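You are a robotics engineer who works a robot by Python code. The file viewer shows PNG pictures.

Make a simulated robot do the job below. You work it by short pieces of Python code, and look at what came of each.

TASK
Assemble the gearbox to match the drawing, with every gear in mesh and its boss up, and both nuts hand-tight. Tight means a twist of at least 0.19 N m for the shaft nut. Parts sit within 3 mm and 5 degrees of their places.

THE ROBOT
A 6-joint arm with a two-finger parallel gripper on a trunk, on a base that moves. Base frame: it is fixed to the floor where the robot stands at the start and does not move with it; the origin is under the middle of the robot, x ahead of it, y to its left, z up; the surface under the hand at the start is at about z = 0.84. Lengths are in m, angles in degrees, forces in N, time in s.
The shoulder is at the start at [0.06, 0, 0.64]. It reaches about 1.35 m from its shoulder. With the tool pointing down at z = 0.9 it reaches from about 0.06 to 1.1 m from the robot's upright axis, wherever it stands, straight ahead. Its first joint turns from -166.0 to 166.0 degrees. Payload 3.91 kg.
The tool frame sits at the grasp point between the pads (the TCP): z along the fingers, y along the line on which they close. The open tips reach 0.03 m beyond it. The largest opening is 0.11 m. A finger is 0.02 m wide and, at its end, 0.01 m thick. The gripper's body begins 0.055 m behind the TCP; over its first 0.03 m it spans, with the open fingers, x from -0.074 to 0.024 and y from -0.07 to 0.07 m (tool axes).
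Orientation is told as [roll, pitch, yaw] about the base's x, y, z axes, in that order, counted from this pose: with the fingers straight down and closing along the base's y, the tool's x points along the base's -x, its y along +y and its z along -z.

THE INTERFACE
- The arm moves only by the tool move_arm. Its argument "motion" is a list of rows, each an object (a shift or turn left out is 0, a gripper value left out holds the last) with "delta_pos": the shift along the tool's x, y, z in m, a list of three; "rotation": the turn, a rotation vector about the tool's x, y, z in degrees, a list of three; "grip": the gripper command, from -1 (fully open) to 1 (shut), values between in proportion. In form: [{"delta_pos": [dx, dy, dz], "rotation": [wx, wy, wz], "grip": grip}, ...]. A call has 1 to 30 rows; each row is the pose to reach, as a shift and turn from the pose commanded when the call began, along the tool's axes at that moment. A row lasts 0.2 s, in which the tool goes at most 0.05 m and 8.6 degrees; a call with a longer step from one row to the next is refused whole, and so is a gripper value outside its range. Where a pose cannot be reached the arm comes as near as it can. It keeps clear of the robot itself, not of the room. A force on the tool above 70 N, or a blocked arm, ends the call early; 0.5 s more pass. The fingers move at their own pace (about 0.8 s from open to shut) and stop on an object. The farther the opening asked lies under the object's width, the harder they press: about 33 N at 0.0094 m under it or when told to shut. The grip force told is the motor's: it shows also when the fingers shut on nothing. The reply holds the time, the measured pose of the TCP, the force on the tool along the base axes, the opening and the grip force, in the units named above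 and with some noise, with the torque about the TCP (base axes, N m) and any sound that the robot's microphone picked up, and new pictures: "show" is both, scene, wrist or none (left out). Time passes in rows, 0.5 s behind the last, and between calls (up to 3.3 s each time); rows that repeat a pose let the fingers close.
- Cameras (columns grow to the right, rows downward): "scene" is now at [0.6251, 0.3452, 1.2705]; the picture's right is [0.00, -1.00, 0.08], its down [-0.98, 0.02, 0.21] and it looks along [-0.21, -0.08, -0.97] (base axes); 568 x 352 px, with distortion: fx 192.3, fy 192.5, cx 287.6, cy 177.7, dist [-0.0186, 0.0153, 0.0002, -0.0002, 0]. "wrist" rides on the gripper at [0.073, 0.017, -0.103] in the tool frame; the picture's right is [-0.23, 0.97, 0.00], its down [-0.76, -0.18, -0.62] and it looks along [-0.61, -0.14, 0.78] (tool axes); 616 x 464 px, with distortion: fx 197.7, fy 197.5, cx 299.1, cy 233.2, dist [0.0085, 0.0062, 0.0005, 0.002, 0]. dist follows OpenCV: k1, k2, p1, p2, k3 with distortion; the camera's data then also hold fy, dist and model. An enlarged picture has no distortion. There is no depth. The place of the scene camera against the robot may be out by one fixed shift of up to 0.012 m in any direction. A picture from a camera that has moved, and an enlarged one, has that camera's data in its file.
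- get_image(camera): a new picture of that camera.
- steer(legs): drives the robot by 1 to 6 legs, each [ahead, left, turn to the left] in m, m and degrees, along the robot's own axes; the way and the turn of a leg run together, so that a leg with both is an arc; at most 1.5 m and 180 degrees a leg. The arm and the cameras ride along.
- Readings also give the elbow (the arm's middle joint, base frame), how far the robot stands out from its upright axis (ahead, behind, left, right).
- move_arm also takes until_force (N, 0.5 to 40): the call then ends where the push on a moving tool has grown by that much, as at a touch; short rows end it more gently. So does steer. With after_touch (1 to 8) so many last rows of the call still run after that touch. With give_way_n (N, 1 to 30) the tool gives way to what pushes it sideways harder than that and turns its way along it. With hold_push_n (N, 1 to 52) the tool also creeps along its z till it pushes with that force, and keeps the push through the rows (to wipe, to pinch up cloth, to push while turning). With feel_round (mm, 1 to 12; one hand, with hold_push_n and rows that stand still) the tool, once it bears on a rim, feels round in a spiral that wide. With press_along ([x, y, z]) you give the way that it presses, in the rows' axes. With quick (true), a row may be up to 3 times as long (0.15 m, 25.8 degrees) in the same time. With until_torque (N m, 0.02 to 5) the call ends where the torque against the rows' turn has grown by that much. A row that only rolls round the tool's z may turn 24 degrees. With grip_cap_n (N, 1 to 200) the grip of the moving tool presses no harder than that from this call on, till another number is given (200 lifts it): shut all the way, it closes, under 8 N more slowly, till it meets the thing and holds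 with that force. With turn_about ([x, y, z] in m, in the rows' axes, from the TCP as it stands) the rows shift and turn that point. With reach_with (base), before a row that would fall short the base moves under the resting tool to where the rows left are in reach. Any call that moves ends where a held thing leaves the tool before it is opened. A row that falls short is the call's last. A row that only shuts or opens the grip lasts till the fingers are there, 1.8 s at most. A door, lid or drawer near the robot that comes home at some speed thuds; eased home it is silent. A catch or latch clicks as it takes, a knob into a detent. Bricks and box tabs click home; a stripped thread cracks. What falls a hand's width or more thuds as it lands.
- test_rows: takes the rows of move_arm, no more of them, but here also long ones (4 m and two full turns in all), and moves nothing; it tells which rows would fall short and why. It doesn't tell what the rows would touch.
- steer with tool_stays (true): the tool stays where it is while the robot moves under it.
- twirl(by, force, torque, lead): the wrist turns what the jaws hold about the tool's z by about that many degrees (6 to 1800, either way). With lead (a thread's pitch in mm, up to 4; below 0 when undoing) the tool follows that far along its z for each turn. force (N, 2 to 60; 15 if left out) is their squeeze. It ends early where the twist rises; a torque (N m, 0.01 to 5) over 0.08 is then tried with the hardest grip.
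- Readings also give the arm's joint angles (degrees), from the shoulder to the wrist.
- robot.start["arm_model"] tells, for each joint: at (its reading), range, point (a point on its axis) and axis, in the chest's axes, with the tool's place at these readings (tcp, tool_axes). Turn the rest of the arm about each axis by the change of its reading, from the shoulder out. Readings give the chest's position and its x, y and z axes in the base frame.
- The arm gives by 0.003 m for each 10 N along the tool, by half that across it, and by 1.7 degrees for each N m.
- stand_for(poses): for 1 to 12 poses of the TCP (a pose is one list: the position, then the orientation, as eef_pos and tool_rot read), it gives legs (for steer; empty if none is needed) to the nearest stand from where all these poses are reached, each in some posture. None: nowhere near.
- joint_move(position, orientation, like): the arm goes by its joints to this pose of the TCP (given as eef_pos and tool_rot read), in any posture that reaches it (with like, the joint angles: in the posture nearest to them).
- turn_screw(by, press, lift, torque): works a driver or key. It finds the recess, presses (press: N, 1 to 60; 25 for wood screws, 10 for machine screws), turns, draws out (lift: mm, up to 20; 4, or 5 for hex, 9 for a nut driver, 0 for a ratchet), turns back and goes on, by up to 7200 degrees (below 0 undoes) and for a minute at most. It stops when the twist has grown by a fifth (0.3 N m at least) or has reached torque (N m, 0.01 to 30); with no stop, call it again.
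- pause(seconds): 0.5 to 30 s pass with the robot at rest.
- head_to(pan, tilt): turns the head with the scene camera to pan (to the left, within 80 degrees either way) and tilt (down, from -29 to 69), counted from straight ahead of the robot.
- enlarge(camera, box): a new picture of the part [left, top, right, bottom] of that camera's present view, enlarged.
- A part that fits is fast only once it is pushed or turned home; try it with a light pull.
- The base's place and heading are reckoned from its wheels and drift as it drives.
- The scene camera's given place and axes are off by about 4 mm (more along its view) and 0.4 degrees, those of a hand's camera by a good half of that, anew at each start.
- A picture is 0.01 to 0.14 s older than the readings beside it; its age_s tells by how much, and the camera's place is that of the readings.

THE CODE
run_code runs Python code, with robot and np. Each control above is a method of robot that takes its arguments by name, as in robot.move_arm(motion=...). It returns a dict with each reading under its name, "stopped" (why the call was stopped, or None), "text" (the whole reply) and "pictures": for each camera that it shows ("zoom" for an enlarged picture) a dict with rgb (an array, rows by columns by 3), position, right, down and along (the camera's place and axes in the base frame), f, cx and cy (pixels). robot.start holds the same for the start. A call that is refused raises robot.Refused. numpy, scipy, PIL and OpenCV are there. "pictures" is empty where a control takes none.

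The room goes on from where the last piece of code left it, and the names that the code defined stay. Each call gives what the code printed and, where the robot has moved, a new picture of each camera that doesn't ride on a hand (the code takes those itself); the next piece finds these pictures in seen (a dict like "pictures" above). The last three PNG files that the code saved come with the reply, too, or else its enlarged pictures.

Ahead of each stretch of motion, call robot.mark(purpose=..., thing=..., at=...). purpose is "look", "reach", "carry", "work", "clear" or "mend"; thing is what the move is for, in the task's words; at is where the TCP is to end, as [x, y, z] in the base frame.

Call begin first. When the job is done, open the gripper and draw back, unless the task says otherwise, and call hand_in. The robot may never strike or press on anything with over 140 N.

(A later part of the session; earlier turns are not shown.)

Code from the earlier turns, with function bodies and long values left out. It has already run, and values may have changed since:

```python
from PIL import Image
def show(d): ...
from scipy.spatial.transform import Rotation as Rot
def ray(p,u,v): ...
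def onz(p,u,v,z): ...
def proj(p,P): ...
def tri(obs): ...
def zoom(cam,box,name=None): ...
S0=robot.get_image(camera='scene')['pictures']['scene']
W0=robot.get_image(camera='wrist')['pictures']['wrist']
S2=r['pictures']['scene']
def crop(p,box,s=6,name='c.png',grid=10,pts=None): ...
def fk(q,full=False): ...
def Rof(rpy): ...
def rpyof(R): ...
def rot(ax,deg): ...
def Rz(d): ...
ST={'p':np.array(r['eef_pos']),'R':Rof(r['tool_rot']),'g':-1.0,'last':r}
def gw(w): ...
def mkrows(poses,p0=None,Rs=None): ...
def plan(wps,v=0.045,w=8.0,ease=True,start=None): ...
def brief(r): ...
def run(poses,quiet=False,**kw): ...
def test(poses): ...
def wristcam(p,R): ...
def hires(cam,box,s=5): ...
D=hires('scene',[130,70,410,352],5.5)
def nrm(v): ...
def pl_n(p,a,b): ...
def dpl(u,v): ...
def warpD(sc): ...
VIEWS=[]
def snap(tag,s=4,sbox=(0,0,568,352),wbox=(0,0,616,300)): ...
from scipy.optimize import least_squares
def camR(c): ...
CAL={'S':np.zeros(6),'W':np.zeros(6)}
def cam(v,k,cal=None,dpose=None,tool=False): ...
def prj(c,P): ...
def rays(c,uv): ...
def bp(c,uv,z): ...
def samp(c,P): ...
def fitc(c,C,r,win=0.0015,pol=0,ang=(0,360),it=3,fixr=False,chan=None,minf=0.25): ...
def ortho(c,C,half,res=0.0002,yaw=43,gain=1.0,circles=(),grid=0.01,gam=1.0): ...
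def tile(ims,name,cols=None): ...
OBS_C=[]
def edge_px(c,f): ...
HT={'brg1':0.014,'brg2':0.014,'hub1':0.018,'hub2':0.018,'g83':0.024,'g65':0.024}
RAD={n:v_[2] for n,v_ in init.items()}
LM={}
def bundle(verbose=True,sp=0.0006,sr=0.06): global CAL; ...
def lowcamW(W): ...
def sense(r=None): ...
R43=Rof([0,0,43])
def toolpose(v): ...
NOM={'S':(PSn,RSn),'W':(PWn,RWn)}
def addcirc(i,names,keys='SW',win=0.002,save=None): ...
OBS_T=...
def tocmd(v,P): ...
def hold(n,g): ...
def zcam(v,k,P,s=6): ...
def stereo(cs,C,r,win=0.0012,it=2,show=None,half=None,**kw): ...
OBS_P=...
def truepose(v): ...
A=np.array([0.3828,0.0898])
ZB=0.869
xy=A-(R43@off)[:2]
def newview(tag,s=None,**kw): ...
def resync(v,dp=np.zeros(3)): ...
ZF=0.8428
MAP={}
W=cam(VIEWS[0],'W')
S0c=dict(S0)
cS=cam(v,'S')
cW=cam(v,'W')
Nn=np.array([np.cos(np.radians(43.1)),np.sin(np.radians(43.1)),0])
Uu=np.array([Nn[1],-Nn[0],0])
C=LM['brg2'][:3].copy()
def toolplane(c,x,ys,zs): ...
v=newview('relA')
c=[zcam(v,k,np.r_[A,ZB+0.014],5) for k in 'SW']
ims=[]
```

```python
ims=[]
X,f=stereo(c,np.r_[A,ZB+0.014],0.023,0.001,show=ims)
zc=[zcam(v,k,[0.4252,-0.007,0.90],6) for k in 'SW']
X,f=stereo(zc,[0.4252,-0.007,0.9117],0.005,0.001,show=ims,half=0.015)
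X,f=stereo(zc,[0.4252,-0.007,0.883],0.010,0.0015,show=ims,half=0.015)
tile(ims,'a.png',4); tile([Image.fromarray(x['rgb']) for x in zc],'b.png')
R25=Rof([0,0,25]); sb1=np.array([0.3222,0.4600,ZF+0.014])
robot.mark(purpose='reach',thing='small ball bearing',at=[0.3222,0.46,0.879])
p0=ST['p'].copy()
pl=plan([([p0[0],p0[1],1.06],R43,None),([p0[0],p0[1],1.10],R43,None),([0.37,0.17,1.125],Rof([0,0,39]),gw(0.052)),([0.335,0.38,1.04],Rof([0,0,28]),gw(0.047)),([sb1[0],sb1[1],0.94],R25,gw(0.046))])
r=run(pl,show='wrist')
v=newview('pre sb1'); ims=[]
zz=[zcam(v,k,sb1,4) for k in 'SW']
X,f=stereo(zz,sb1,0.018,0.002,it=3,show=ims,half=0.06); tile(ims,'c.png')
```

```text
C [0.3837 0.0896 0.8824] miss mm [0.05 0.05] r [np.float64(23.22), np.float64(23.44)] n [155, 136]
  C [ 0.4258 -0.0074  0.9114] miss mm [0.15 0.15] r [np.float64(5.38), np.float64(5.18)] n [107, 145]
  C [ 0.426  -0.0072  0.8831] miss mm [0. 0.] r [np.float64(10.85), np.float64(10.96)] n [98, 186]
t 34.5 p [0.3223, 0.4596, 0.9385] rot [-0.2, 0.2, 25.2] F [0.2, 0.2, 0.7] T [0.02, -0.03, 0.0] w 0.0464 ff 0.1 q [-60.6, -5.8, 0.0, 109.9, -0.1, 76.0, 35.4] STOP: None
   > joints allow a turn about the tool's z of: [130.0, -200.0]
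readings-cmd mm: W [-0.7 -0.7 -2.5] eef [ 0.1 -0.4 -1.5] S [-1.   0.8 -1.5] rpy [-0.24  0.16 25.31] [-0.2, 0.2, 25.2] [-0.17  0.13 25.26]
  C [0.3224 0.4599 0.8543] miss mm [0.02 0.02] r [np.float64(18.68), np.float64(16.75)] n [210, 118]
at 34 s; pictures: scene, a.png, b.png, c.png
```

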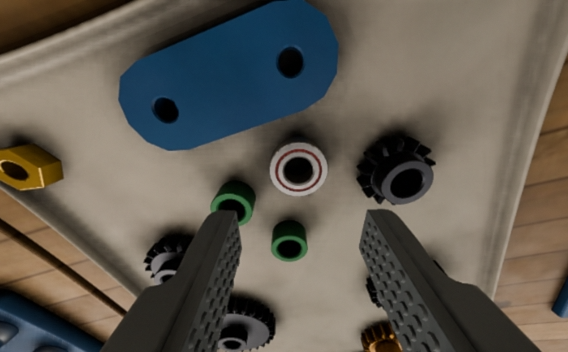

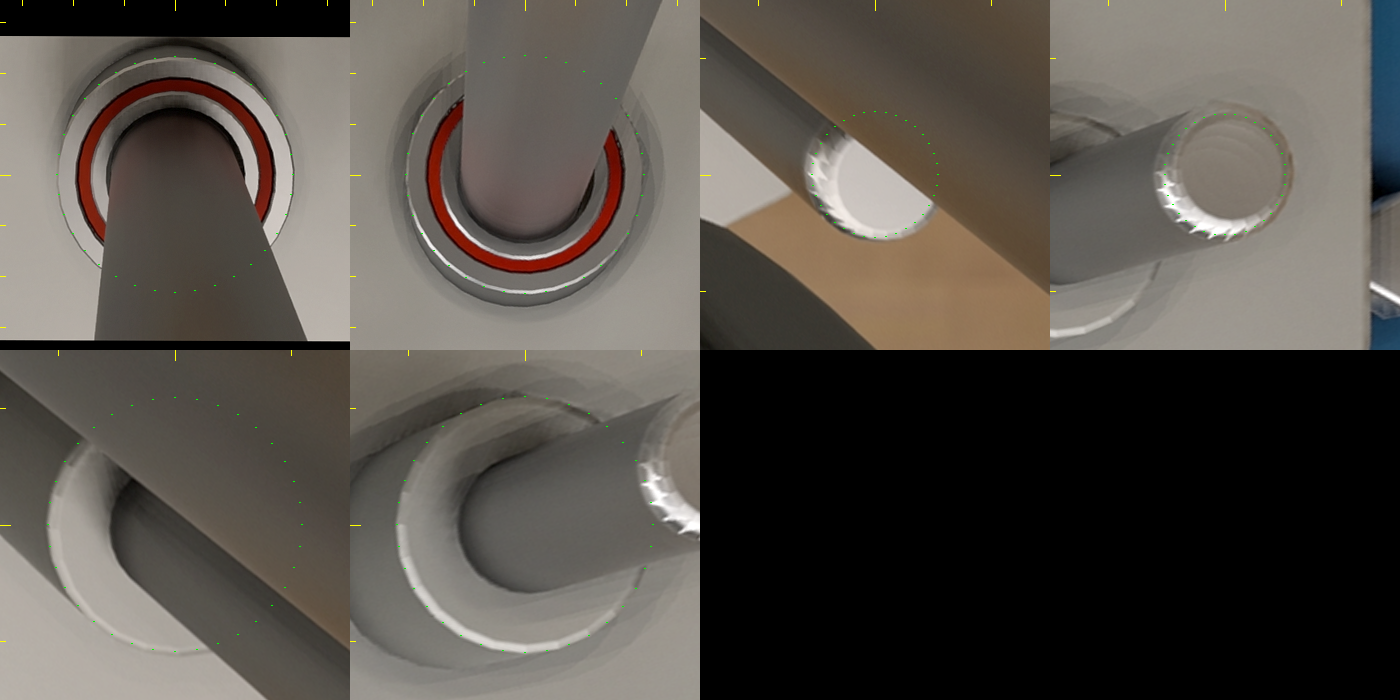

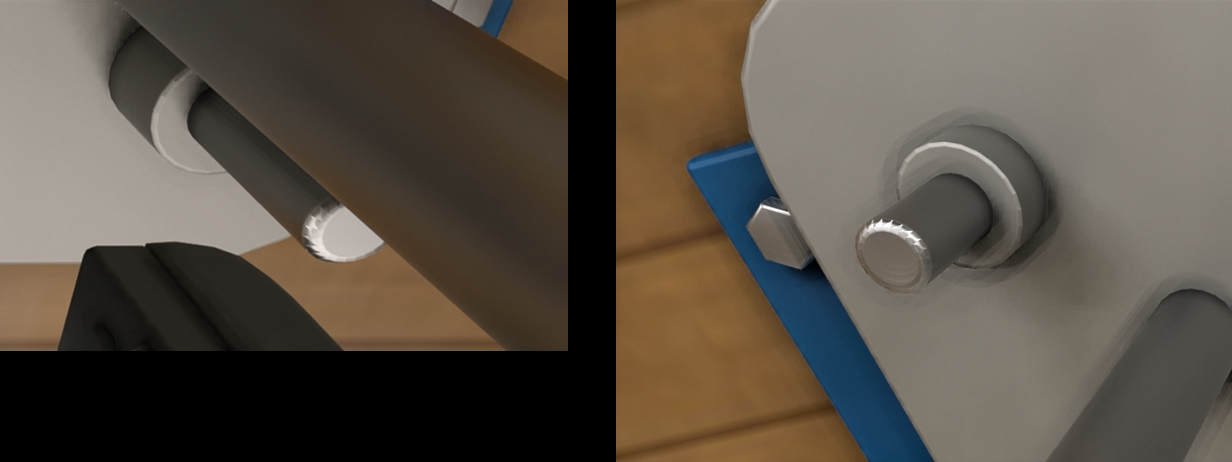

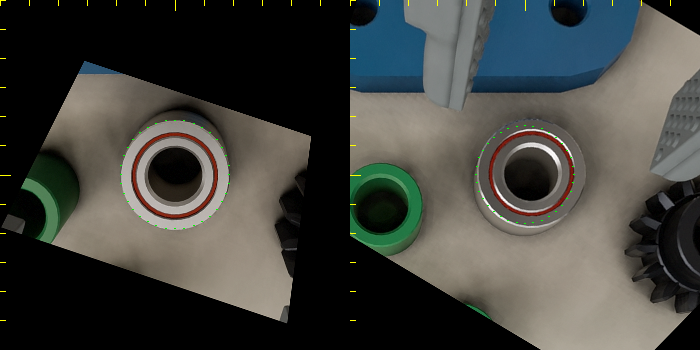

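```python
ims=[]
X,f=stereo(zz,[0.3218,0.4605,0.8565],0.0145,0.0008,it=3,show=ims,half=0.025,chan=(1,-.5,-.5),pol=-1)
sb1m=X.copy()
V3=v
for n,C,rr in [('sl1',MAP['sl1'],.0138),('sl2',MAP['sl2'],.0138),('g47',MAP['g47'],.0148)]:
    z2=[zcam(v,k,C,4) for k in 'SW']; X,f=stereo(z2,C,rr,0.0015,it=2,show=ims,half=0.03); MAP[n+'_c']=X
tile(ims,'a.png',4)
```

```text
C [0.3232 0.4594 0.8559] miss mm [0.89 0.89] r [np.float64(14.46), np.float64(14.35)] n [240, 240]
  C [0.2635 0.438  0.8606] miss mm [0.93 0.93] r [np.float64(13.54), np.float64(13.85)] n [204, 174]
  C [0.2802 0.4887 0.8611] miss mm [0.98 0.98] r [np.float64(13.66), np.float64(13.65)] n [163, 206]
  C [0.3467 0.3994 0.8659] miss mm [0.46 0.46] r [np.float64(14.65), np.float64(14.94)] n [203, 206]
at 34 s; pictures: a.png
```

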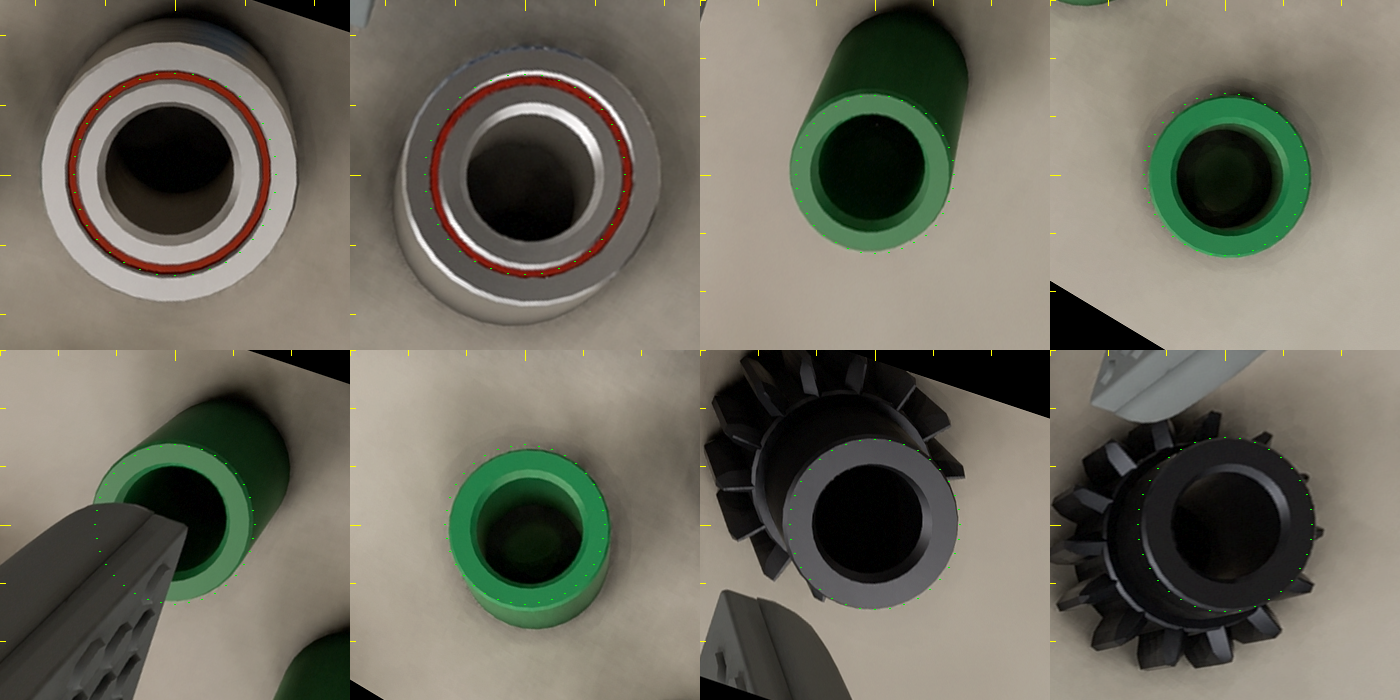

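```python
v=snap('pre sb1',3,sbox=(100,0,500,352),wbox=(100,0,520,260)); v['dpose']=V3['dpose'].copy()
a=crop(v['S'],(340,600,480,780),5,None,20);b=crop(v['S'],(740,600,880,780),5,None,20)
c_=crop(v['W'],(460,550,580,680),5,None,20);d_=crop(v['W'],(650,510,770,640),5,None,20)
tile([a,b,c_,d_],'a.png',2)
```

```text
snap 3 pre sb1 22.7 s [0.3757 0.4866 0.9652] [0.2483 0.444  1.0406]
at 34 s; pictures: a.png
```

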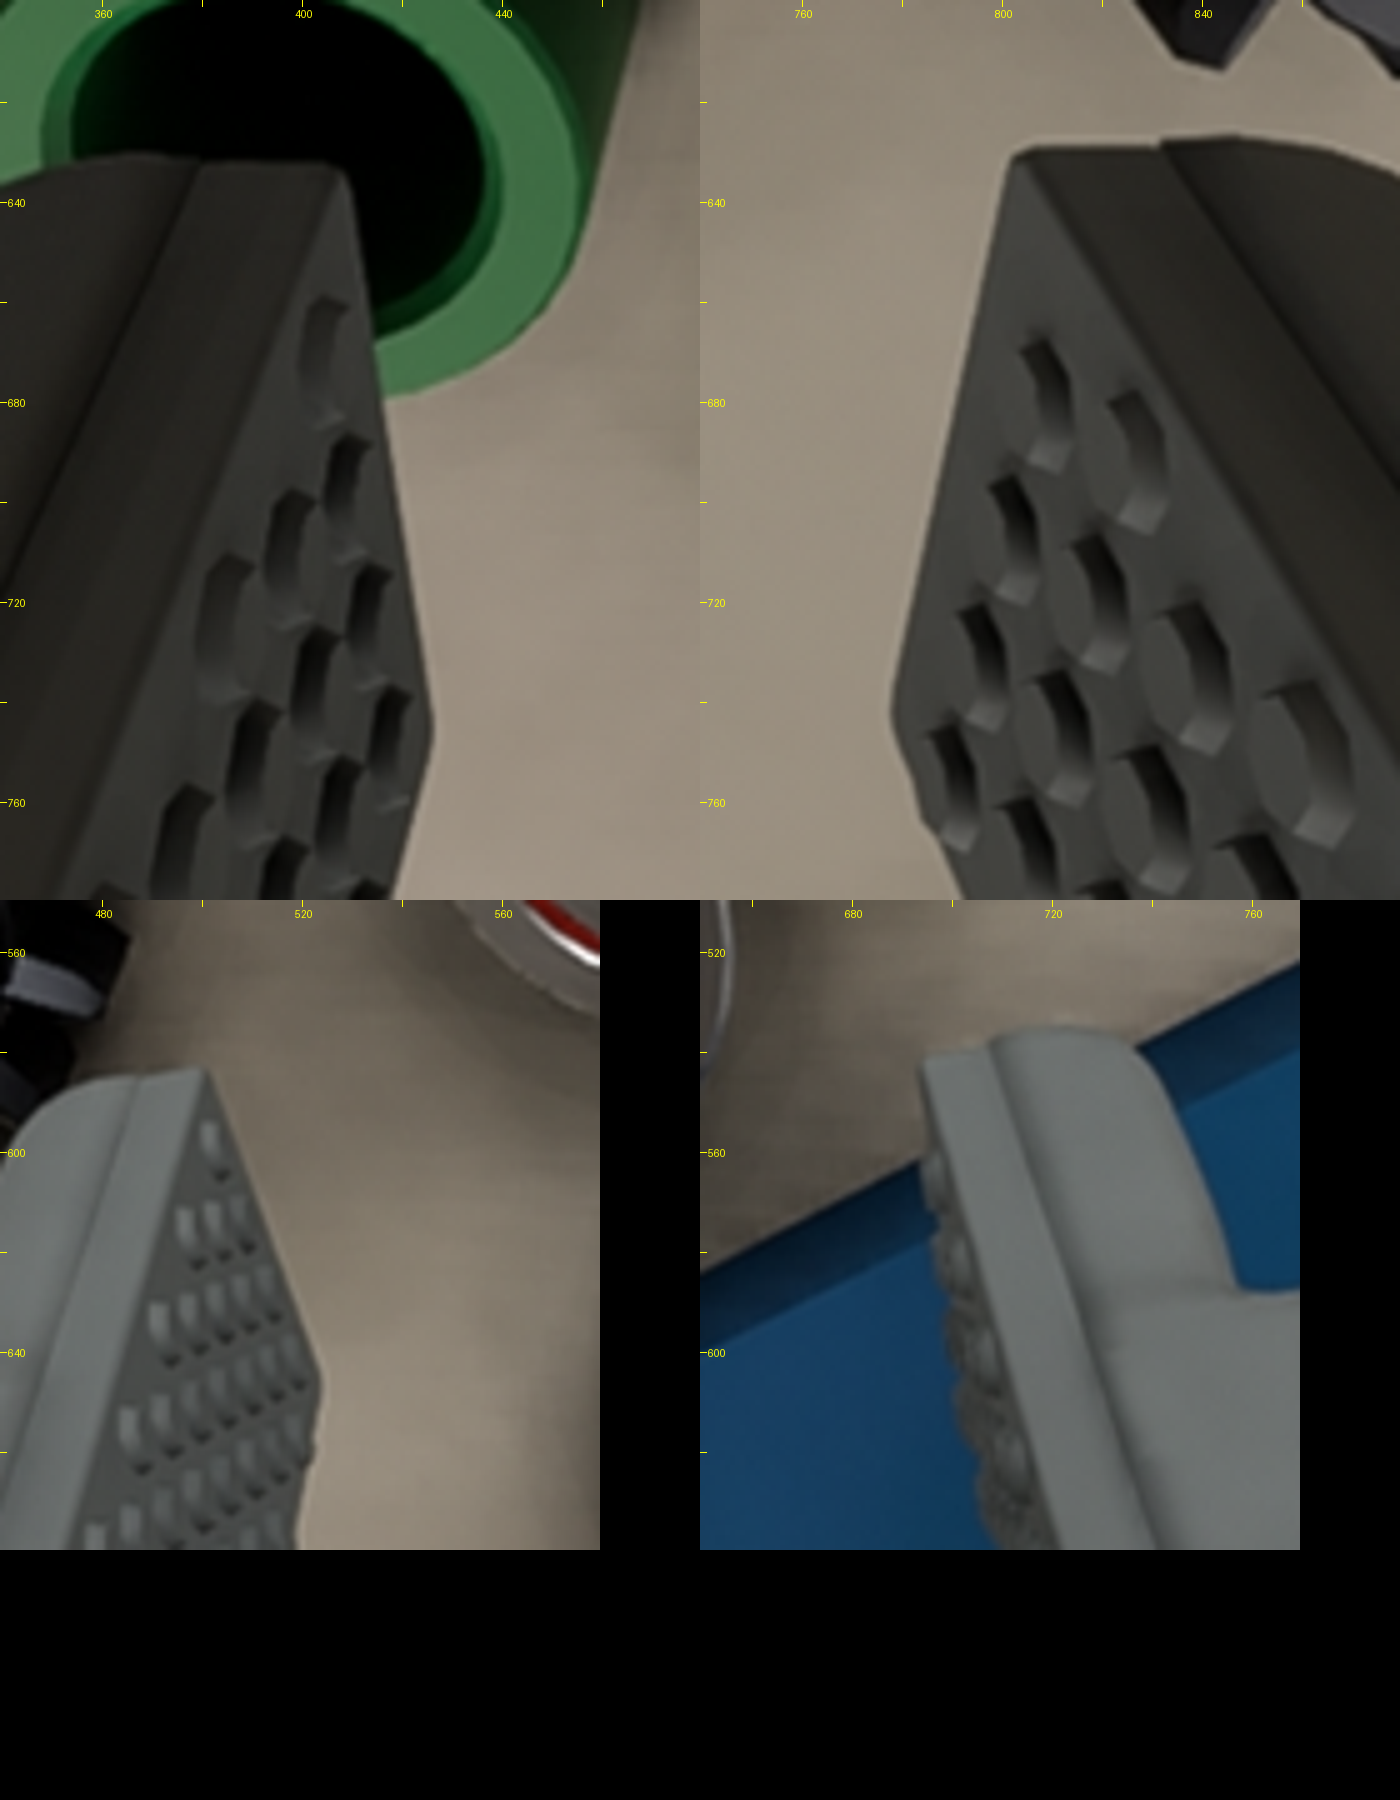

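```python
import inspect
CAL['B']=np.zeros(3)
def cam(v,k,cal=None,dpose=None,tool=False):
    cal=cal or CAL; x=cal[k]; p,R=toolpose(v)
    if dpose is None: dpose=v.get('dpose',np.zeros(6))
    p=p+dpose[:3]; R=Rot.from_rotvec(dpose[3:]).as_matrix()@R
    sh=R.T@cal['B'] if k=='S' else np.zeros(3)
    if tool: p=np.zeros(3);R=np.eye(3)
    Rc=R@Rot.from_rotvec(x[3:]).as_matrix()@NOM[k][1]
    d=v[k]
    return dict(position=p+R@(NOM[k][0]+x[:3]+sh),right=Rc[:,0],down=Rc[:,1],along=Rc[:,2],f=d['f'],cx=d['cx'],cy=d['cy'],rgb=d['rgb'])
def bundle(verbose=True,sp=0.0005,sr=0.06):
    global CAL
    cn=sorted({o[2] for o in OBS_C}); pn=sorted({o[2] for o in OBS_P}); vi=sorted({o[0] for o in OBS_C}|{o[0] for o in OBS_P})
    for n in pn:
        if n not in LM: LM[n]=tri([(cam(VIEWS[o[0]],o[1]),*o[3]) for o in OBS_P if o[2]==n])[0]
    x0=np.r_[CAL['S'],CAL['W'],0.0096,0.0558,0.03,0.8428,CAL['B'],np.concatenate([VIEWS[i].get('dpose',np.zeros(6)) for i in vi]),np.concatenate([LM[n] for n in cn]),np.concatenate([LM[n] for n in pn])]
    o1=19;o2=o1+6*len(vi);o3=o2+4*len(cn)
    def res(x,parts=False):
        cal={'S':x[:6],'W':x[6:12],'B':x[16:19]}; dp={i:x[o1+6*k:o1+6*k+6] for k,i in enumerate(vi)}
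        cs={(i,k):cam(VIEWS[i],k,cal,dp[i]) for i in vi for k in 'SW'}
        ct={(i,k):cam(VIEWS[i],k,cal,dp[i],tool=True) for i in vi for k in 'SW'}
        pri=[x[:3]/0.004,x[16:19]/0.008,x[3:6]/np.radians(.4),x[6:9]/0.002,x[9:12]/np.radians(.25),[(x[12]-.01)/.0005,(x[13]-.055)/.0007,(x[14]-.03)/.0004]]
        for i in vi: pri+=[dp[i][:3]/sp,dp[i][3:]/np.radians(sr)]
        T=[prj(ct[i,k],np.array([sx*x[12],sy*(x[13]-.055+VIEWS[i]['w']/2),x[14]]))-uv for k,i,uv,(sx,sy) in OBS_T]
        Cc=[]
        for i,k,n,uv in OBS_C:
            j=cn.index(n);L=x[o2+4*j:o2+4*j+4]
            P=bp(cs[i,k],uv,L[2]); Cc.append((np.linalg.norm(P[:,:2]-L[:2],axis=1)-L[3])/0.00012/np.sqrt(len(uv)/6))
        for j,n in enumerate(cn):
            L=x[o2+4*j:o2+4*j+4]; pri.append([(L[3]-RAD[n])/0.0003,(L[2]-x[15]-HT[n])/0.0004])
        Pp=[(prj(cs[i,k],x[o3+3*pn.index(n):o3+3*pn.index(n)+3])-uv)/s for i,k,n,uv,s in OBS_P]
        if parts: return T,Cc,Pp
        return np.concatenate([np.concatenate(pri),np.concatenate(T)/1.2,np.concatenate(Cc)]+Pp)
    s=least_squares(res,x0,x_scale=0.001,loss='soft_l1',f_scale=2,max_nfev=25)
    x=s.x; CAL={'S':x[:6].copy(),'W':x[6:12].copy(),'B':x[16:19].copy()}
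    for k,i in enumerate(vi): VIEWS[i]['dpose']=x[o1+6*k:o1+6*k+6].copy()
    for j,n in enumerate(cn): LM[n]=x[o2+4*j:o2+4*j+4].copy()
    for j,n in enumerate(pn): LM[n]=x[o3+3*j:o3+3*j+3].copy()
    sd=np.sqrt(np.diag(np.linalg.inv(s.jac.T@s.jac)))
    for k,o in(('S',0),('W',6)): print(k,(x[o:o+3]*1000).round(2),np.degrees(x[o+3:o+6]).round(3),'sd',(sd[o:o+3]*1000).round(2),np.degrees(sd[o+3:o+6]).round(3))
    print('B',x[16:19]*1000,sd[16:19]*1000,'finger',x[12:15],'floor',x[15].round(4),sd[15].round(4),'cost',s.cost)
    T,Cc,Pp=res(x,True); print('T',np.round(T,1).tolist()); print('C',np.round([np.sqrt(np.sum(c**2)/6) for c in Cc],1),'P rms',np.sqrt(np.mean(np.array(Pp)**2)))
    for i in vi: print('view',i,(VIEWS[i]['dpose'][:3]*1000).round(2),np.degrees(VIEWS[i]['dpose'][3:]).round(3))
    for n in cn: print(n,LM[n].round(5))
    return x
OBS_C=[o for o in OBS_C if not(o[0]==2 and o[2]=='brg2')]
OBS_T+=[('S',3,(408.5,632),(-1,1)),('S',3,(426.3,745.5),(1,1)),('S',3,(802,628.5),(-1,-1)),('S',3,(777,741.5),(1,-1)),('W',3,(693.3,541),(1,1)),('W',3,(500.7,583),(1,-1)),('W',3,(524,645),(-1,-1))]
for n,C,rr,h,kw in [('sb1',sb1m,.0144,.0135,dict(chan=(1,-.5,-.5),pol=-1)),('sl1',MAP['sl1_c'],.0137,.018,{}),('sl2',MAP['sl2_c'],.0137,.018,{}),('g47',MAP['g47_c'],.0147,.024,{})]:
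    LM[n]=np.r_[C,rr];RAD[n]=rr;HT[n]=h
    for i,k in((3,'S'),(3,'W'),(2,'W')):
        if n=='sb1' and i==2: continue
        c=cam(VIEWS[i],k);f=fitc(c,C,rr,0.0015,**kw); print(n,i,k,f['n'],round(f['r'],5))
        if f['n']>120: OBS_C.append((i,k,n,edge_px(c,f)[::4]))
x=bundle()
for n in ('At','Bt','Ct'): print(n,LM[n])
```

```text
sb1 3 S 240 0.01446
sb1 3 W 240 0.01431
sl1 3 S 199 0.01353
sl1 3 W 189 0.01366
sl1 2 W 191 0.01397
sl2 3 S 164 0.01367
sl2 3 W 211 0.01367
sl2 2 W 190 0.01401
g47 3 S 202 0.01465
g47 3 W 203 0.01495
g47 2 W 186 0.01503
S [1.38 3.23 0.21] [0.308 0.199 0.471] sd [0.24 0.34 3.42] [0.049 0.075 0.052]
W [-2.69 -0.57 -1.43] [ 0.42   0.456 -0.055] sd [0.21 0.14 0.43] [0.045 0.073 0.05 ]
B [-6.527  -1.0872  0.4584] [0.2765 0.2918 3.4299] finger [0.0096 0.0559 0.0301] floor 0.8426 0.0005 cost 195.57202904771
T [[0.5, 0.6], [0.1, -0.4], [0.1, -0.2], [-0.8, 0.7], [-0.3, 0.9], [-0.6, -2.4], [0.9, 0.7], [-0.4, -1.0], [-2.4, -0.3], [-0.3, 0.1], [0.9, -0.2], [-0.2, 0.7], [-0.4, 0.2], [1.7, -0.7], [-1.5, 1.0], [-0.2, -0.2], [0.6, -0.1], [0.4, -0.7], [0.0, 0.4], [-0.4, 0.5], [0.1, -0.5], [0.2, 1.0]]
C [1.3 1.2 0.9 1.  1.7 1.3 1.3 1.5 1.  0.9 0.5 0.8 2.1 0.8 1.  0.8 2.  1.
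 0.7 1.3 1.6 0.7 0.9 1.3 1.5 1.8 1.2 1.3 1.8 2.2 1.4 1.2] P rms 0.44416029424636144
view 0 [ 0.14  0.16 -0.37] [ 0.065 -0.058  0.029]
view 1 [-0.65 -0.56 -0.08] [ 0.022  0.042 -0.009]
view 2 [1.21 0.55 0.44] [-0.014 -0.01   0.022]
view 3 [-0.4  -0.16  0.01] [-0.098  0.075 -0.043]
brg1 [ 0.6991 -0.0006  0.8568  0.0234]
brg2 [ 0.7489 -0.0502  0.8569  0.0235]
g47 [0.3457 0.398  0.8665 0.0148]
g65 [0.7792 0.0294 0.8666 0.02  ]
g83 [0.6194 0.1855 0.8663 0.02  ]
hub1 [0.6439 0.0608 0.8609 0.0293]
hub2 [0.6943 0.1215 0.8595 0.0292]
sb1 [0.3223 0.4573 0.856  0.0143]
sl1 [0.2629 0.4359 0.8609 0.0137]
sl2 [0.2793 0.4864 0.8607 0.0137]
At [0.3835 0.0897 1.0544]
Bt [0.4325 0.037  1.0542]
Ct [ 0.4254 -0.008   0.9128]
at 34 s; pictures: none, as the robot has not moved
```

```python
v=VIEWS[3]; p,R=truepose(v); ST['p']=p.copy(); ST['R']=Rot.from_rotvec(np.radians([-0.13,0.17,0.16])).as_matrix()@R25
A=LM['At'][:2].copy()-[0.0003,0];B=LM['Bt'][:2].copy()-[0.0003,0];ZT=1.054
A3=np.r_[A,ZT];B3=np.r_[B,ZT]
def grasp(top,R,depth,v=0.025):
    g=np.array([top[0],top[1],top[2]-depth+0.03])
    pl=plan([(g,R,None)],v=v)
    r=run(pl+[(g,R,ST['g']),(g,R,1.0)],show='wrist'); return r
r=grasp(LM['sb1'][:3]+[0,0,0.0005],R25,0.008)
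assert 0.034<r['width']<0.038
robot.mark(purpose='carry',thing='small ball bearing',at=[float(B[0]),float(B[1]),1.004])
p0=ST['p'].copy()
pl=plan([(p0+[0,0,0.04],R25,None),([0.345,0.37,1.06],Rof([0,0,30]),None),([0.40,0.17,1.13],Rof([0,0,40]),None),([B[0],B[1],1.125],R43,None),([B[0],B[1],1.10],R43,None)])
r=run(pl,show='wrist')
def refhand(v,S3,ims=None,win=0.002):
    """correct the view's pose by a shaft tip"""
    zz=[zcam(v,k,S3) for k in 'SW']
    X,f=stereo(zz,S3,0.00472,win,it=3,show=ims,half=0.015,fixr=True)
    v['dpose'][:3]-=X-S3; p,R=truepose(v); print('  tip err',((X-S3)*1000).round(2),'hand-cmd',((p-ST['p'])*1000).round(2),'rpy',rpyof(R).round(2))
    return p,R
v=newview('preB'); ims=[]
p,R=refhand(v,A3,ims)
C0=p+R@[0,0,0.022]; zz=[zcam(v,k,C0,3) for k in 'SW']
X,f=stereo(zz,C0,0.0144,0.0012,it=3,show=ims,half=0.025,chan=(1,-.5,-.5),pol=-1)
off=R.T@(X-p); print('in tool',off*1000,'part-shaft',(X-B3)*1000); tile(ims,'a.png')
```

```text
t 36.4 p [0.3227, 0.4574, 0.8788] rot [-0.1, 0.2, 25.2] F [0.0, 0.0, 0.9] T [-0.01, 0.01, -0.01] w 0.0359 ff 32.6 q [-60.3, -4.6, 0.0, 115.2, 0.0, 69.6, 35.1] STOP: None
   > mean force: [0.14, -0.05, 0.08]
   > joints allow a turn about the tool's z of: [130.0, -200.0]
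t 40.0 p [0.4317, 0.0366, 1.0995] rot [0.1, 0.2, 43.0] F [0.0, -0.5, -1.9] T [0.02, -0.02, 0.01] w 0.0359 ff 33.8 q [-5.7, -20.9, 0.0, 105.6, 0.0, 95.4, -37.2] STOP: None
   > joints allow a turn about the tool's z of: [210.0, -130.0]
readings-cmd mm: W [-0.3 -0.7  1. ] eef [-0.5 -0.4 -0.5] S [-0.8  0.   1. ] rpy [ 0.16  0.11 43.02] [0.1, 0.2, 43.0] [ 0.13  0.08 42.99]
  C [0.3833 0.0897 1.0534] miss mm [0.07 0.07] r [4.72, 4.72] n [240, 196]
  tip err [ 0.1   0.02 -0.62] hand-cmd [-0.63 -0.38  1.14] rpy [ 0.13  0.13 43.  ]
  C [0.4322 0.0374 1.079 ] miss mm [0.01 0.01] r [np.float64(14.41), np.float64(14.28)] n [240, 240]
in tool [-1.0246  0.0437 22.1873] part-shaft [ 0.013   0.351  24.9525]
at 40 s; pictures: scene, a.png
```

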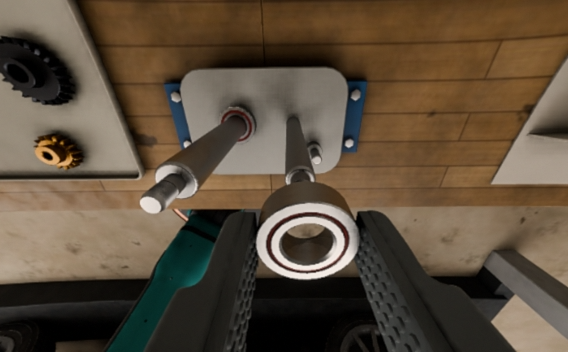

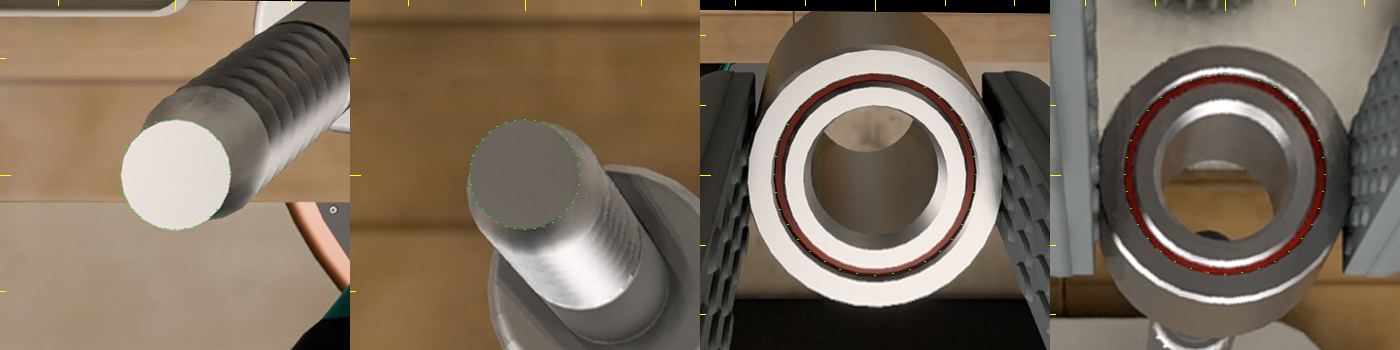

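```python
def descend(xy,zend,R,F=7,step=0.016):
    z0=ST['p'][2]; n=max(1,int(np.ceil((z0-zend)/step)))
    pl=[(np.r_[xy,z],R,1.0) for z in np.linspace(z0,zend,n+1)[1:]]
    return run(pl,until_force=F,show='wrist')
xy=ST['p'][:2]-(X-B3)[:2]
r=descend(xy,ZT+0.005-0.055,R43)
if not r['stopped']:
    robot.mark(purpose='clear',thing='small ball bearing',at=[float(xy[0]),float(xy[1]),1.11])
    r=run(hold(1,gw(0.046)),show='wrist')
    v=newview('relB'); ims=[]
    c=[zcam(v,k,np.r_[B,ZB+0.014],5) for k in 'SW']
    X,f=stereo(c,np.r_[B,ZB+0.0135],0.0144,0.0012,show=ims,half=0.025,chan=(1,-.5,-.5),pol=-1); tile(ims,'a.png')
```

```text
t 44.3 p [0.4323, 0.0373, 1.0052] rot [0.1, 0.3, 43.0] F [-2.2, -1.4, 0.0] T [-0.08, 0.01, 0.02] w 0.0359 ff 33.2 q [-5.7, -21.7, 0.0, 116.1, -0.1, 85.7, -37.2] STOP: None
   > joints allow a turn about the tool's z of: [210.0, -130.0]
t 44.9 p [0.433, 0.0374, 1.006] rot [0.2, -0.2, 43.0] F [-0.5, 0.1, 0.0] T [-0.03, 0.02, -0.01] w 0.0459 ff 0.0 q [-5.5, -21.7, 0.0, 116.2, 0.2, 85.5, -37.4] STOP: None
   > mean force: [-1.18, -1.0, 0.11]
   > joints allow a turn about the tool's z of: [210.0, -130.0]
readings-cmd mm: W [0.2 0.  0.5] eef [0.9 0.7 2. ] S [0.4 0.3 1. ] rpy [ 0.2  -0.22 43.01] [0.2, -0.2, 43.0] [ 0.2  -0.21 42.97]
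  C [0.4319 0.0372 0.8837] miss mm [0.03 0.03] r [np.float64(14.39), np.float64(14.31)] n [176, 178]
at 45 s; pictures: scene, a.png
```

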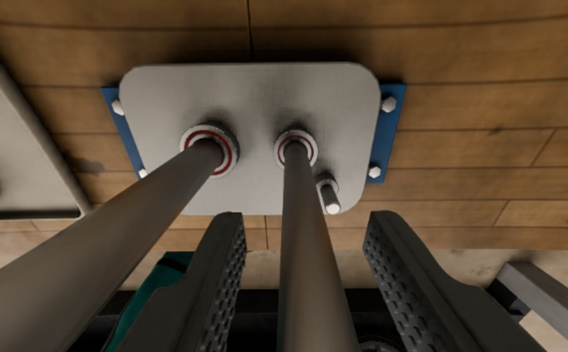

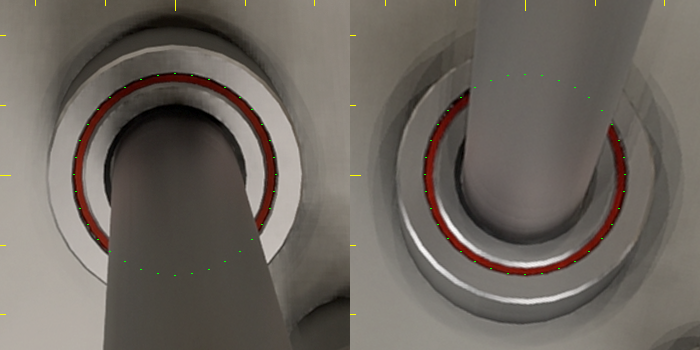

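```python
def nu(P): return np.round([P@Nn,P@Uu,P[2]],4)
def lowcamS(S):
    d=dict(S); d['position']=S['position']+CAL['B']+[-0.001,0.003,0]; return d
W=cam(VIEWS[0],'W')
for uv in [(1900,920),(2400,830),(1500,978)]: print('back edge',nu(bp(W,uv,0.84)))
Dc=lowcamS(D)
for uv in [(0,680),(320,520),(870,238),(1178,78)]: print('back edge D',nu(onz(Dc,*uv,0.84)))
S0c=lowcamS(S0);W0c=lowcamW(W0);S2c=lowcamS(S2)
for n_ in (0.85,0.87,0.9,0.95):
    def onn(c,u,w):
        o,d=ray(c,u,w); return nu(o+d*(n_-o@Nn)/(d@Nn))
    print(n_,'post D',onn(Dc,0,25),onn(Dc,390,303),onn(Dc,370,0),'post S0',onn(S0c,224,0),onn(S0c,239,48),'W0',onn(W0c,343,207),onn(W0c,354,248),'pegboard',onn(Dc,70,160),onn(S2c,229,0),onn(S2c,156,237),onn(W0c,486,235),onn(W0c,615,160))
print(nu(np.array([0.711,0.287,0.86])),nu(np.array([0.867,0.166,0.86])))
```

```text
back edge [0.8566 0.0259 0.84  ]
back edge [ 0.8474 -0.2523  0.84  ]
back edge [0.8511 0.2905 0.84  ]
back edge D [ 0.8526 -0.5027  0.84  ]
back edge D [0.8511 0.0807 0.84  ]
back edge D [0.8557 0.6251 0.84  ]
back edge D [0.8589 0.8132 0.84  ]
0.85 post D [0.85   0.3405 1.1799] [0.85   0.3431 0.9633] [0.85   0.5035 1.0909] post S0 [0.85   0.2422 0.9828] [0.85   0.2388 0.8556] W0 [0.85   0.2203 0.8684] [0.85   0.2255 1.0335] pegboard [0.85   0.2861 1.1241] [0.85   0.0094 1.1825] [ 0.85   -1.4222  1.1722] [0.85   0.0511 1.1688] [ 0.85   -0.048   1.1685]
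0.87 post D [0.87   0.3195 1.1789] [0.87   0.3222 0.9535] [0.87   0.489  1.0862] post S0 [0.87   0.2513 0.9472] [0.87   0.2475 0.8043] W0 [0.87   0.2336 0.8307] [0.87   0.2393 1.0087] pegboard [0.87   0.2629 1.1208] [ 0.87   -0.0028  1.1653] [ 0.87   -1.6466  1.1536] [0.87   0.0512 1.1546] [ 0.87   -0.0556  1.1543]
0.9 post D [0.9    0.288  1.1773] [0.9    0.2909 0.9388] [0.9    0.4674 1.0793] post S0 [0.9    0.2649 0.8938] [0.9    0.2605 0.7273] W0 [0.9    0.2536 0.7741] [0.9    0.2599 0.9715] pegboard [0.9    0.2281 1.1158] [ 0.9    -0.0211  1.1396] [ 0.9    -1.983   1.1256] [0.9    0.0514 1.1333] [ 0.9    -0.067   1.1329]
0.95 post D [0.95   0.2355 1.1746] [0.95   0.2387 0.9143] [0.95   0.4313 1.0676] post S0 [0.95   0.2877 0.8048] [0.95   0.2822 0.599 ] W0 [0.95   0.287  0.6799] [0.95   0.2943 0.9095] pegboard [0.95   0.1701 1.1075] [ 0.95   -0.0517  1.0968] [ 0.95   -2.5438  1.079 ] [0.95   0.0518 1.0978] [ 0.95   -0.0861  1.0974]
[0.7152 0.2763 0.86  ] [0.7465 0.4712 0.86  ]
at 45 s; pictures: none, as the robot has not moved
```

```python
def leave(wps):
    p0=ST['p'].copy(); R=ST['R']
    pre=[([p0[0],p0[1],max(1.06,p0[2]+0.005)],R,None),([p0[0],p0[1],max(1.10,p0[2]+0.02)],R,None)] if p0[2]<1.05 else [([p0[0],p0[1],max(1.10,p0[2]+0.015)],R,None)]
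    return plan(pre+wps)
g107=np.array([0.7105,0.2860,0.8666])
robot.mark(purpose='reach',thing='107 mm gear',at=[0.7105,0.286,0.888])
pl=leave([([0.49,0.09,1.125],R43,gw(0.05)),([0.66,0.24,1.03],R43,gw(0.052)),([g107[0],g107[1],0.935],R43,gw(0.052))])
r=run(pl,show='wrist')
v=newview('pre g107'); ims=[]
zz=[zcam(v,k,g107,3) for k in 'SW']
X,f=stereo(zz,g107,0.0198,0.003,it=3,show=ims,half=0.03); 
ims+=[ortho(c,X-[0,0,0.011],0.06,0.06/175) for c in zz]
tile(ims,'a.png'); print(X-truepose(v)[0])
```

```text
t 48.3 p [0.7103, 0.288, 0.9355] rot [0.0, 0.0, 43.0] F [0.4, 0.9, -0.2] T [0.01, -0.03, -0.01] w 0.0508 ff 0.1 q [-23.9, 11.3, 0.0, 90.6, -0.1, 77.9, -19.0] STOP: None
   > joints allow a turn about the tool's z of: [190.0, -150.0]
readings-cmd mm: W [-0.5  1.9  0.8] eef [-0.2  2.   0.5] S [-0.4  1.8  0.3] rpy [-0.08 -0.03 42.99] [0.0, 0.0, 43.0] [ 0.    0.04 43.03]
  C [0.7105 0.2853 0.8667] miss mm [0.02 0.02] r [np.float64(19.87), np.float64(20.03)] n [162, 231]
[ 0.0003 -0.0026 -0.0688]
at 48 s; pictures: scene, a.png
```

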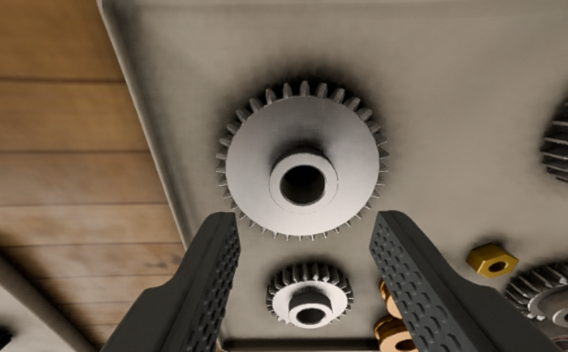

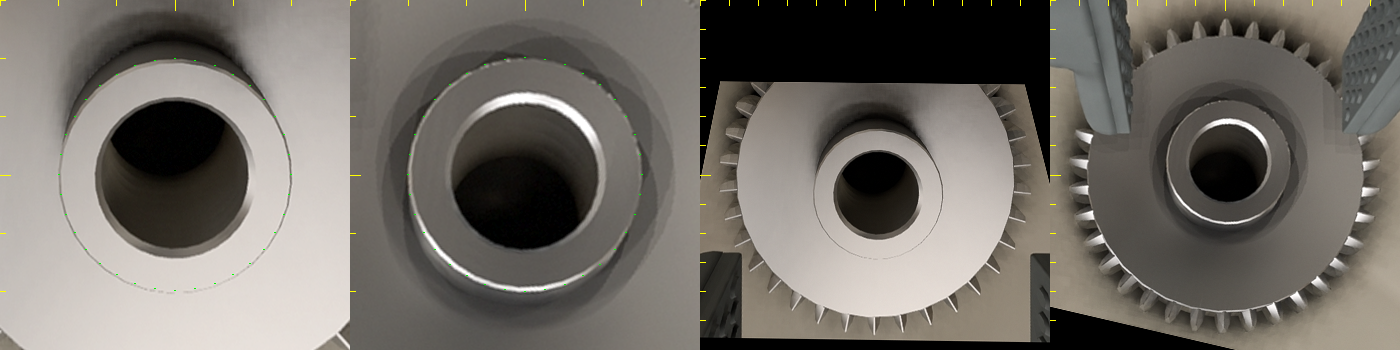

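```python
def syncp(v): ST['p']=truepose(v)[0].copy()
syncp(v)
r=grasp(X,R43,0.008)
assert 0.036<r['width']<0.041
robot.mark(purpose='carry',thing='107 mm gear',at=[float(A[0]),float(A[1]),1.004])
p0=ST['p'].copy()
pl=plan([(p0+[0,0,0.04],R43,None),([0.64,0.245,1.07],R43,None),([0.47,0.14,1.14],R43,None),([A[0],A[1],1.135],R43,None),([A[0],A[1],1.112],R43,None)],v=0.04)
r=run(pl,show='wrist')
v=newview('preA'); ims=[]
zz=[zcam(v,k,B3) for k in 'SW']; tile([Image.fromarray(c['rgb']) for c in zz]+[Image.fromarray(r['pictures']['wrist']['rgb'])],'b.png')
```

```text
t 50.2 p [0.7101, 0.2848, 0.8894] rot [0.0, 0.2, 42.9] F [-1.0, -0.9, -0.3] T [0.03, -0.02, -0.01] w 0.0395 ff 33.3 q [-23.8, 12.1, 0.0, 94.6, -0.1, 73.3, -19.1] STOP: None
   > mean force: [-0.4, -0.5, -0.17]
   > joints allow a turn about the tool's z of: [190.0, -150.0]
t 53.8 p [0.3843, 0.0888, 1.1143] rot [0.0, 0.1, 43.0] F [0.6, 0.6, -8.1] T [0.02, -0.02, -0.01] w 0.0395 ff 33.2 q [-15.3, -24.2, 0.0, 106.4, -0.1, 97.9, -27.7] STOP: None
   > joints allow a turn about the tool's z of: [200.0, -140.0]
readings-cmd mm: W [ 2.1 -1.2  1.5] eef [ 1.1 -0.9  2.3] S [ 1.2 -1.2  1.4] rpy [-0.08  0.11 43.06] [0.0, 0.1, 43.0] [ 0.05  0.15 43.03]
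at 54 s; pictures: scene, b.png
```

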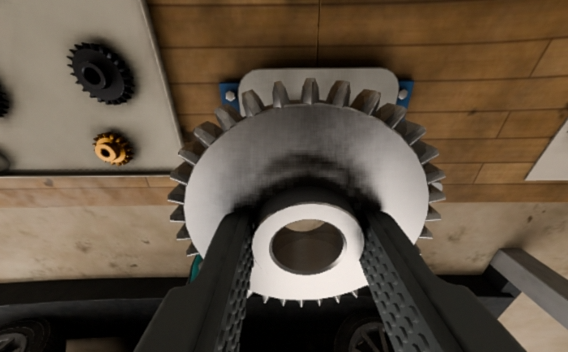

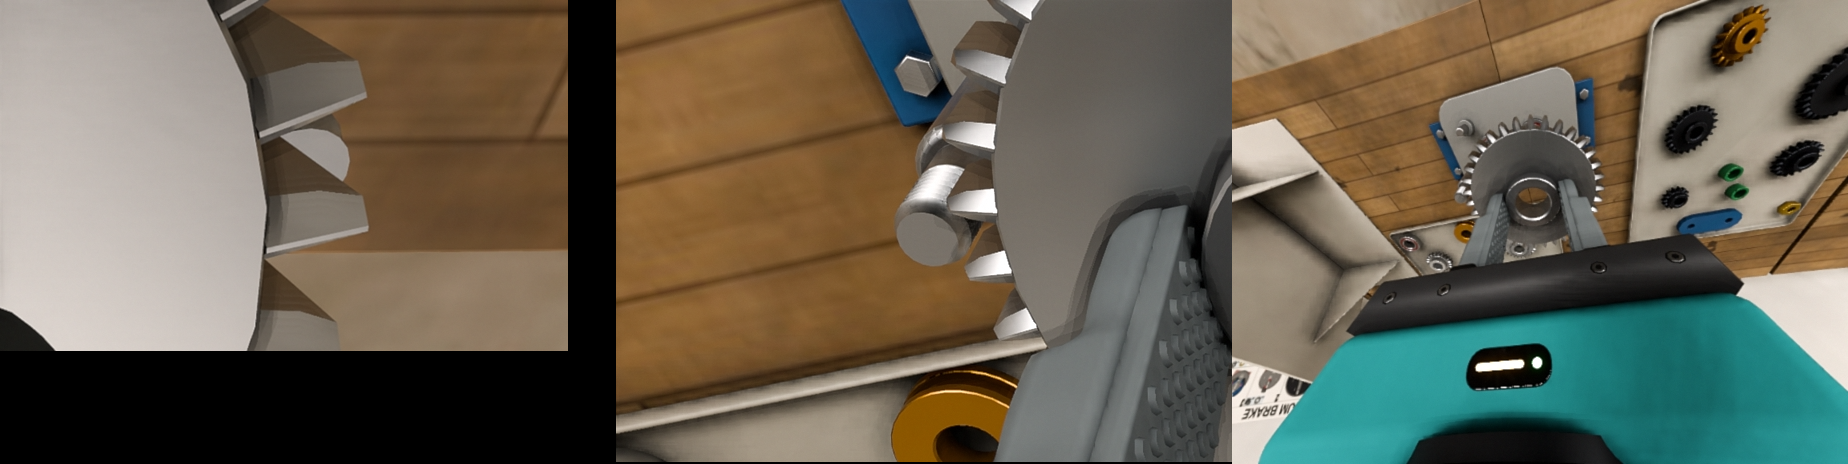

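```python
def refhand(v,S3,ims=None,win=0.002,keys='SW'):
    zz=[zcam(v,k,S3) for k in keys]
    if len(keys)==2: X,f=stereo(zz,S3,0.00472,win,it=3,show=ims,half=0.015,fixr=True)
    else:
        f=fitc(zz[0],S3,0.00472,win,fixr=True,it=4);f=fitc(zz[0],f['C'],0.00472,0.0006,fixr=True); X=f['C']; print('  n',f['n'])
        if ims is not None: ims.append(ortho(zz[0],X,0.015,0.015/175,circles=[(X,0.00472)],gam=.8))
    v['dpose'][:3]-=X-S3; p,R=truepose(v); print('  tip err',((X-S3)*1000).round(2),'hand-cmd',((p-ST['p'])*1000).round(2),'rpy',rpyof(R).round(2))
    return p,R
def tilt3d(cs,fs,C,r):
    uv=[edge_px(c,f) for c,f in zip(cs,fs)]
    def res(x):
        n=nrm(np.array([x[4],x[5],1.])); o=[]
        for c,e in zip(cs,uv):
            d=rays(c,e); P=c['position']+d*(((x[:3]-c['position'])@n)/(d@n))[:,None]
            o.append((np.linalg.norm(P-x[:3],axis=1)-x[3])*1000)
        return np.concatenate(o)
    s=least_squares(res,np.r_[C,r,0,0],loss='cauchy',f_scale=0.1,x_scale=[.001]*4+[.01]*2)
    print('  3D circle',s.x[:3].round(5),'r',round(s.x[3]*1000,2),'tilt deg',np.degrees(s.x[4:]).round(2),'rms',np.sqrt(np.mean(s.fun**2)).round(3)); return s.x
ims=[]
p,R=refhand(v,B3,ims,keys='W')
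C0=p+R@[0,0,0.022]; zz=[hz for hz in (zcam(v,'S',C0,1.5),zcam(v,'W',C0,3))]
X,f=stereo(zz,C0,0.0196,0.0012,it=3,show=ims,half=0.025)
X2,f2=stereo(zz,X-[0,0,0.010],0.047,0.0012,it=3,show=ims,half=0.06); tilt3d(zz,f2,X2,0.047)
print('in tool',R.T@(X-p)*1000,R.T@(X2-p)*1000,'part-shaft',(X-A3)*1000,(X2-A3)*1000); tile(ims,'a.png')
```

```text
n 220
  tip err [0.72 0.5  0.  ] hand-cmd [ 0.75 -1.61  1.74] rpy [-0.01  0.12 43.03]
  C [0.3838 0.0881 1.0928] miss mm [0.02 0.02] r [np.float64(19.56), np.float64(19.55)] n [142, 167]
  C [0.3835 0.0877 1.0826] miss mm [0. 0.] r [np.float64(46.92), np.float64(46.87)] n [158, 137]
  3D circle [0.3835 0.0878 1.0825] r 46.93 tilt deg [0.1 0.1] rms 0.103
in tool [ 0.0388  0.0986 20.9686] [ 0.4894  0.0732 31.1817] part-shaft [ 0.6267 -1.5972 38.7724] [ 0.3    -1.9391 28.5603]
at 54 s; pictures: a.png
```

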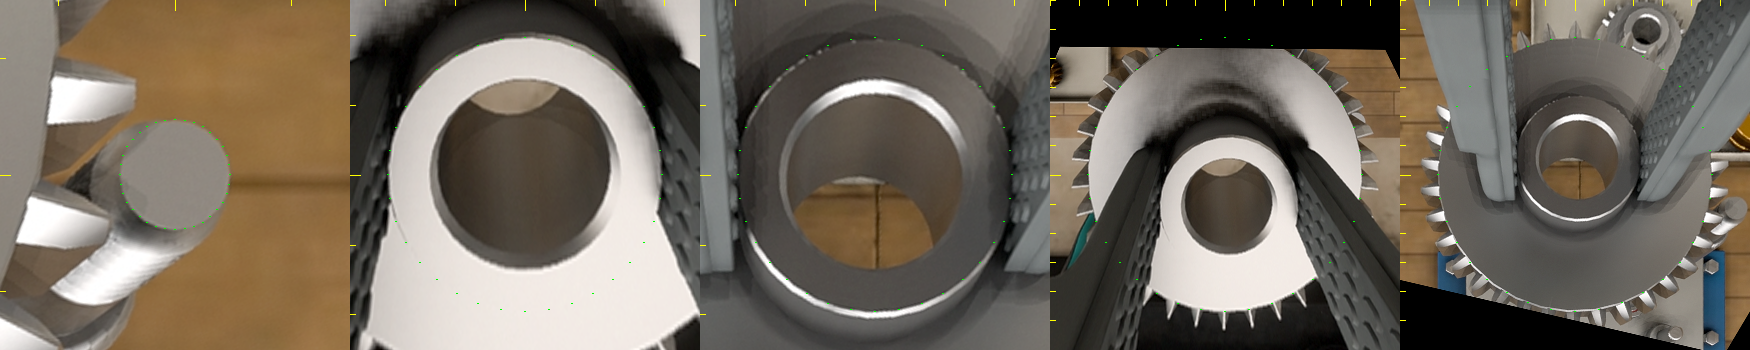

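```python
xy=ST['p'][:2]-((X+X2)/2-A3)[:2]
r=descend(xy,1.002,R43,F=8)
if not r['stopped']:
    robot.mark(purpose='clear',thing='107 mm gear',at=[float(xy[0]),float(xy[1]),1.11])
    r=run(hold(1,gw(0.050)),show='wrist')
    v=newview('relA'); ims=[]
    c=[zcam(v,k,np.r_[A,ZB+0.028],2.5) for k in 'SW']
    X,f=stereo(c,np.r_[A,ZB+0.028],0.047,0.0015,it=3); 
    tile([ortho(k,X,0.07,0.0002,circles=[(X,0.047)]) for k in c],'a.png')
```

```text
t 58.6 p [0.3845, 0.0894, 1.0037] rot [0.0, 0.1, 43.0] F [-0.2, 0.0, -7.8] T [-0.02, -0.03, 0.0] w 0.0395 ff 32.9 q [-15.7, -25.6, 0.0, 118.9, -0.1, 86.8, -27.3] STOP: None
   > joints allow a turn about the tool's z of: [200.0, -140.0]
t 59.4 p [0.3848, 0.0894, 1.0032] rot [0.0, 0.1, 43.0] F [0.0, 0.8, 0.2] T [-0.01, -0.01, 0.02] w 0.0503 ff 0.1 q [-15.7, -25.5, 0.0, 118.9, -0.1, 86.8, -27.3] STOP: None
   > mean force: [-0.15, -0.13, -2.25]
   > joints allow a turn about the tool's z of: [200.0, -140.0]
readings-cmd mm: W [ 1.1 -2.1  0.6] eef [ 2.1 -2.1  1.2] S [ 0.7 -1.   0.6] rpy [ 0.03  0.13 42.94] [0.0, 0.1, 43.0] [ 0.06  0.15 43.03]
  C [0.3835 0.089  0.8973] miss mm [0.01 0.01] r [np.float64(46.83), np.float64(47.02)] n [156, 148]
at 59 s; pictures: scene, a.png
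```

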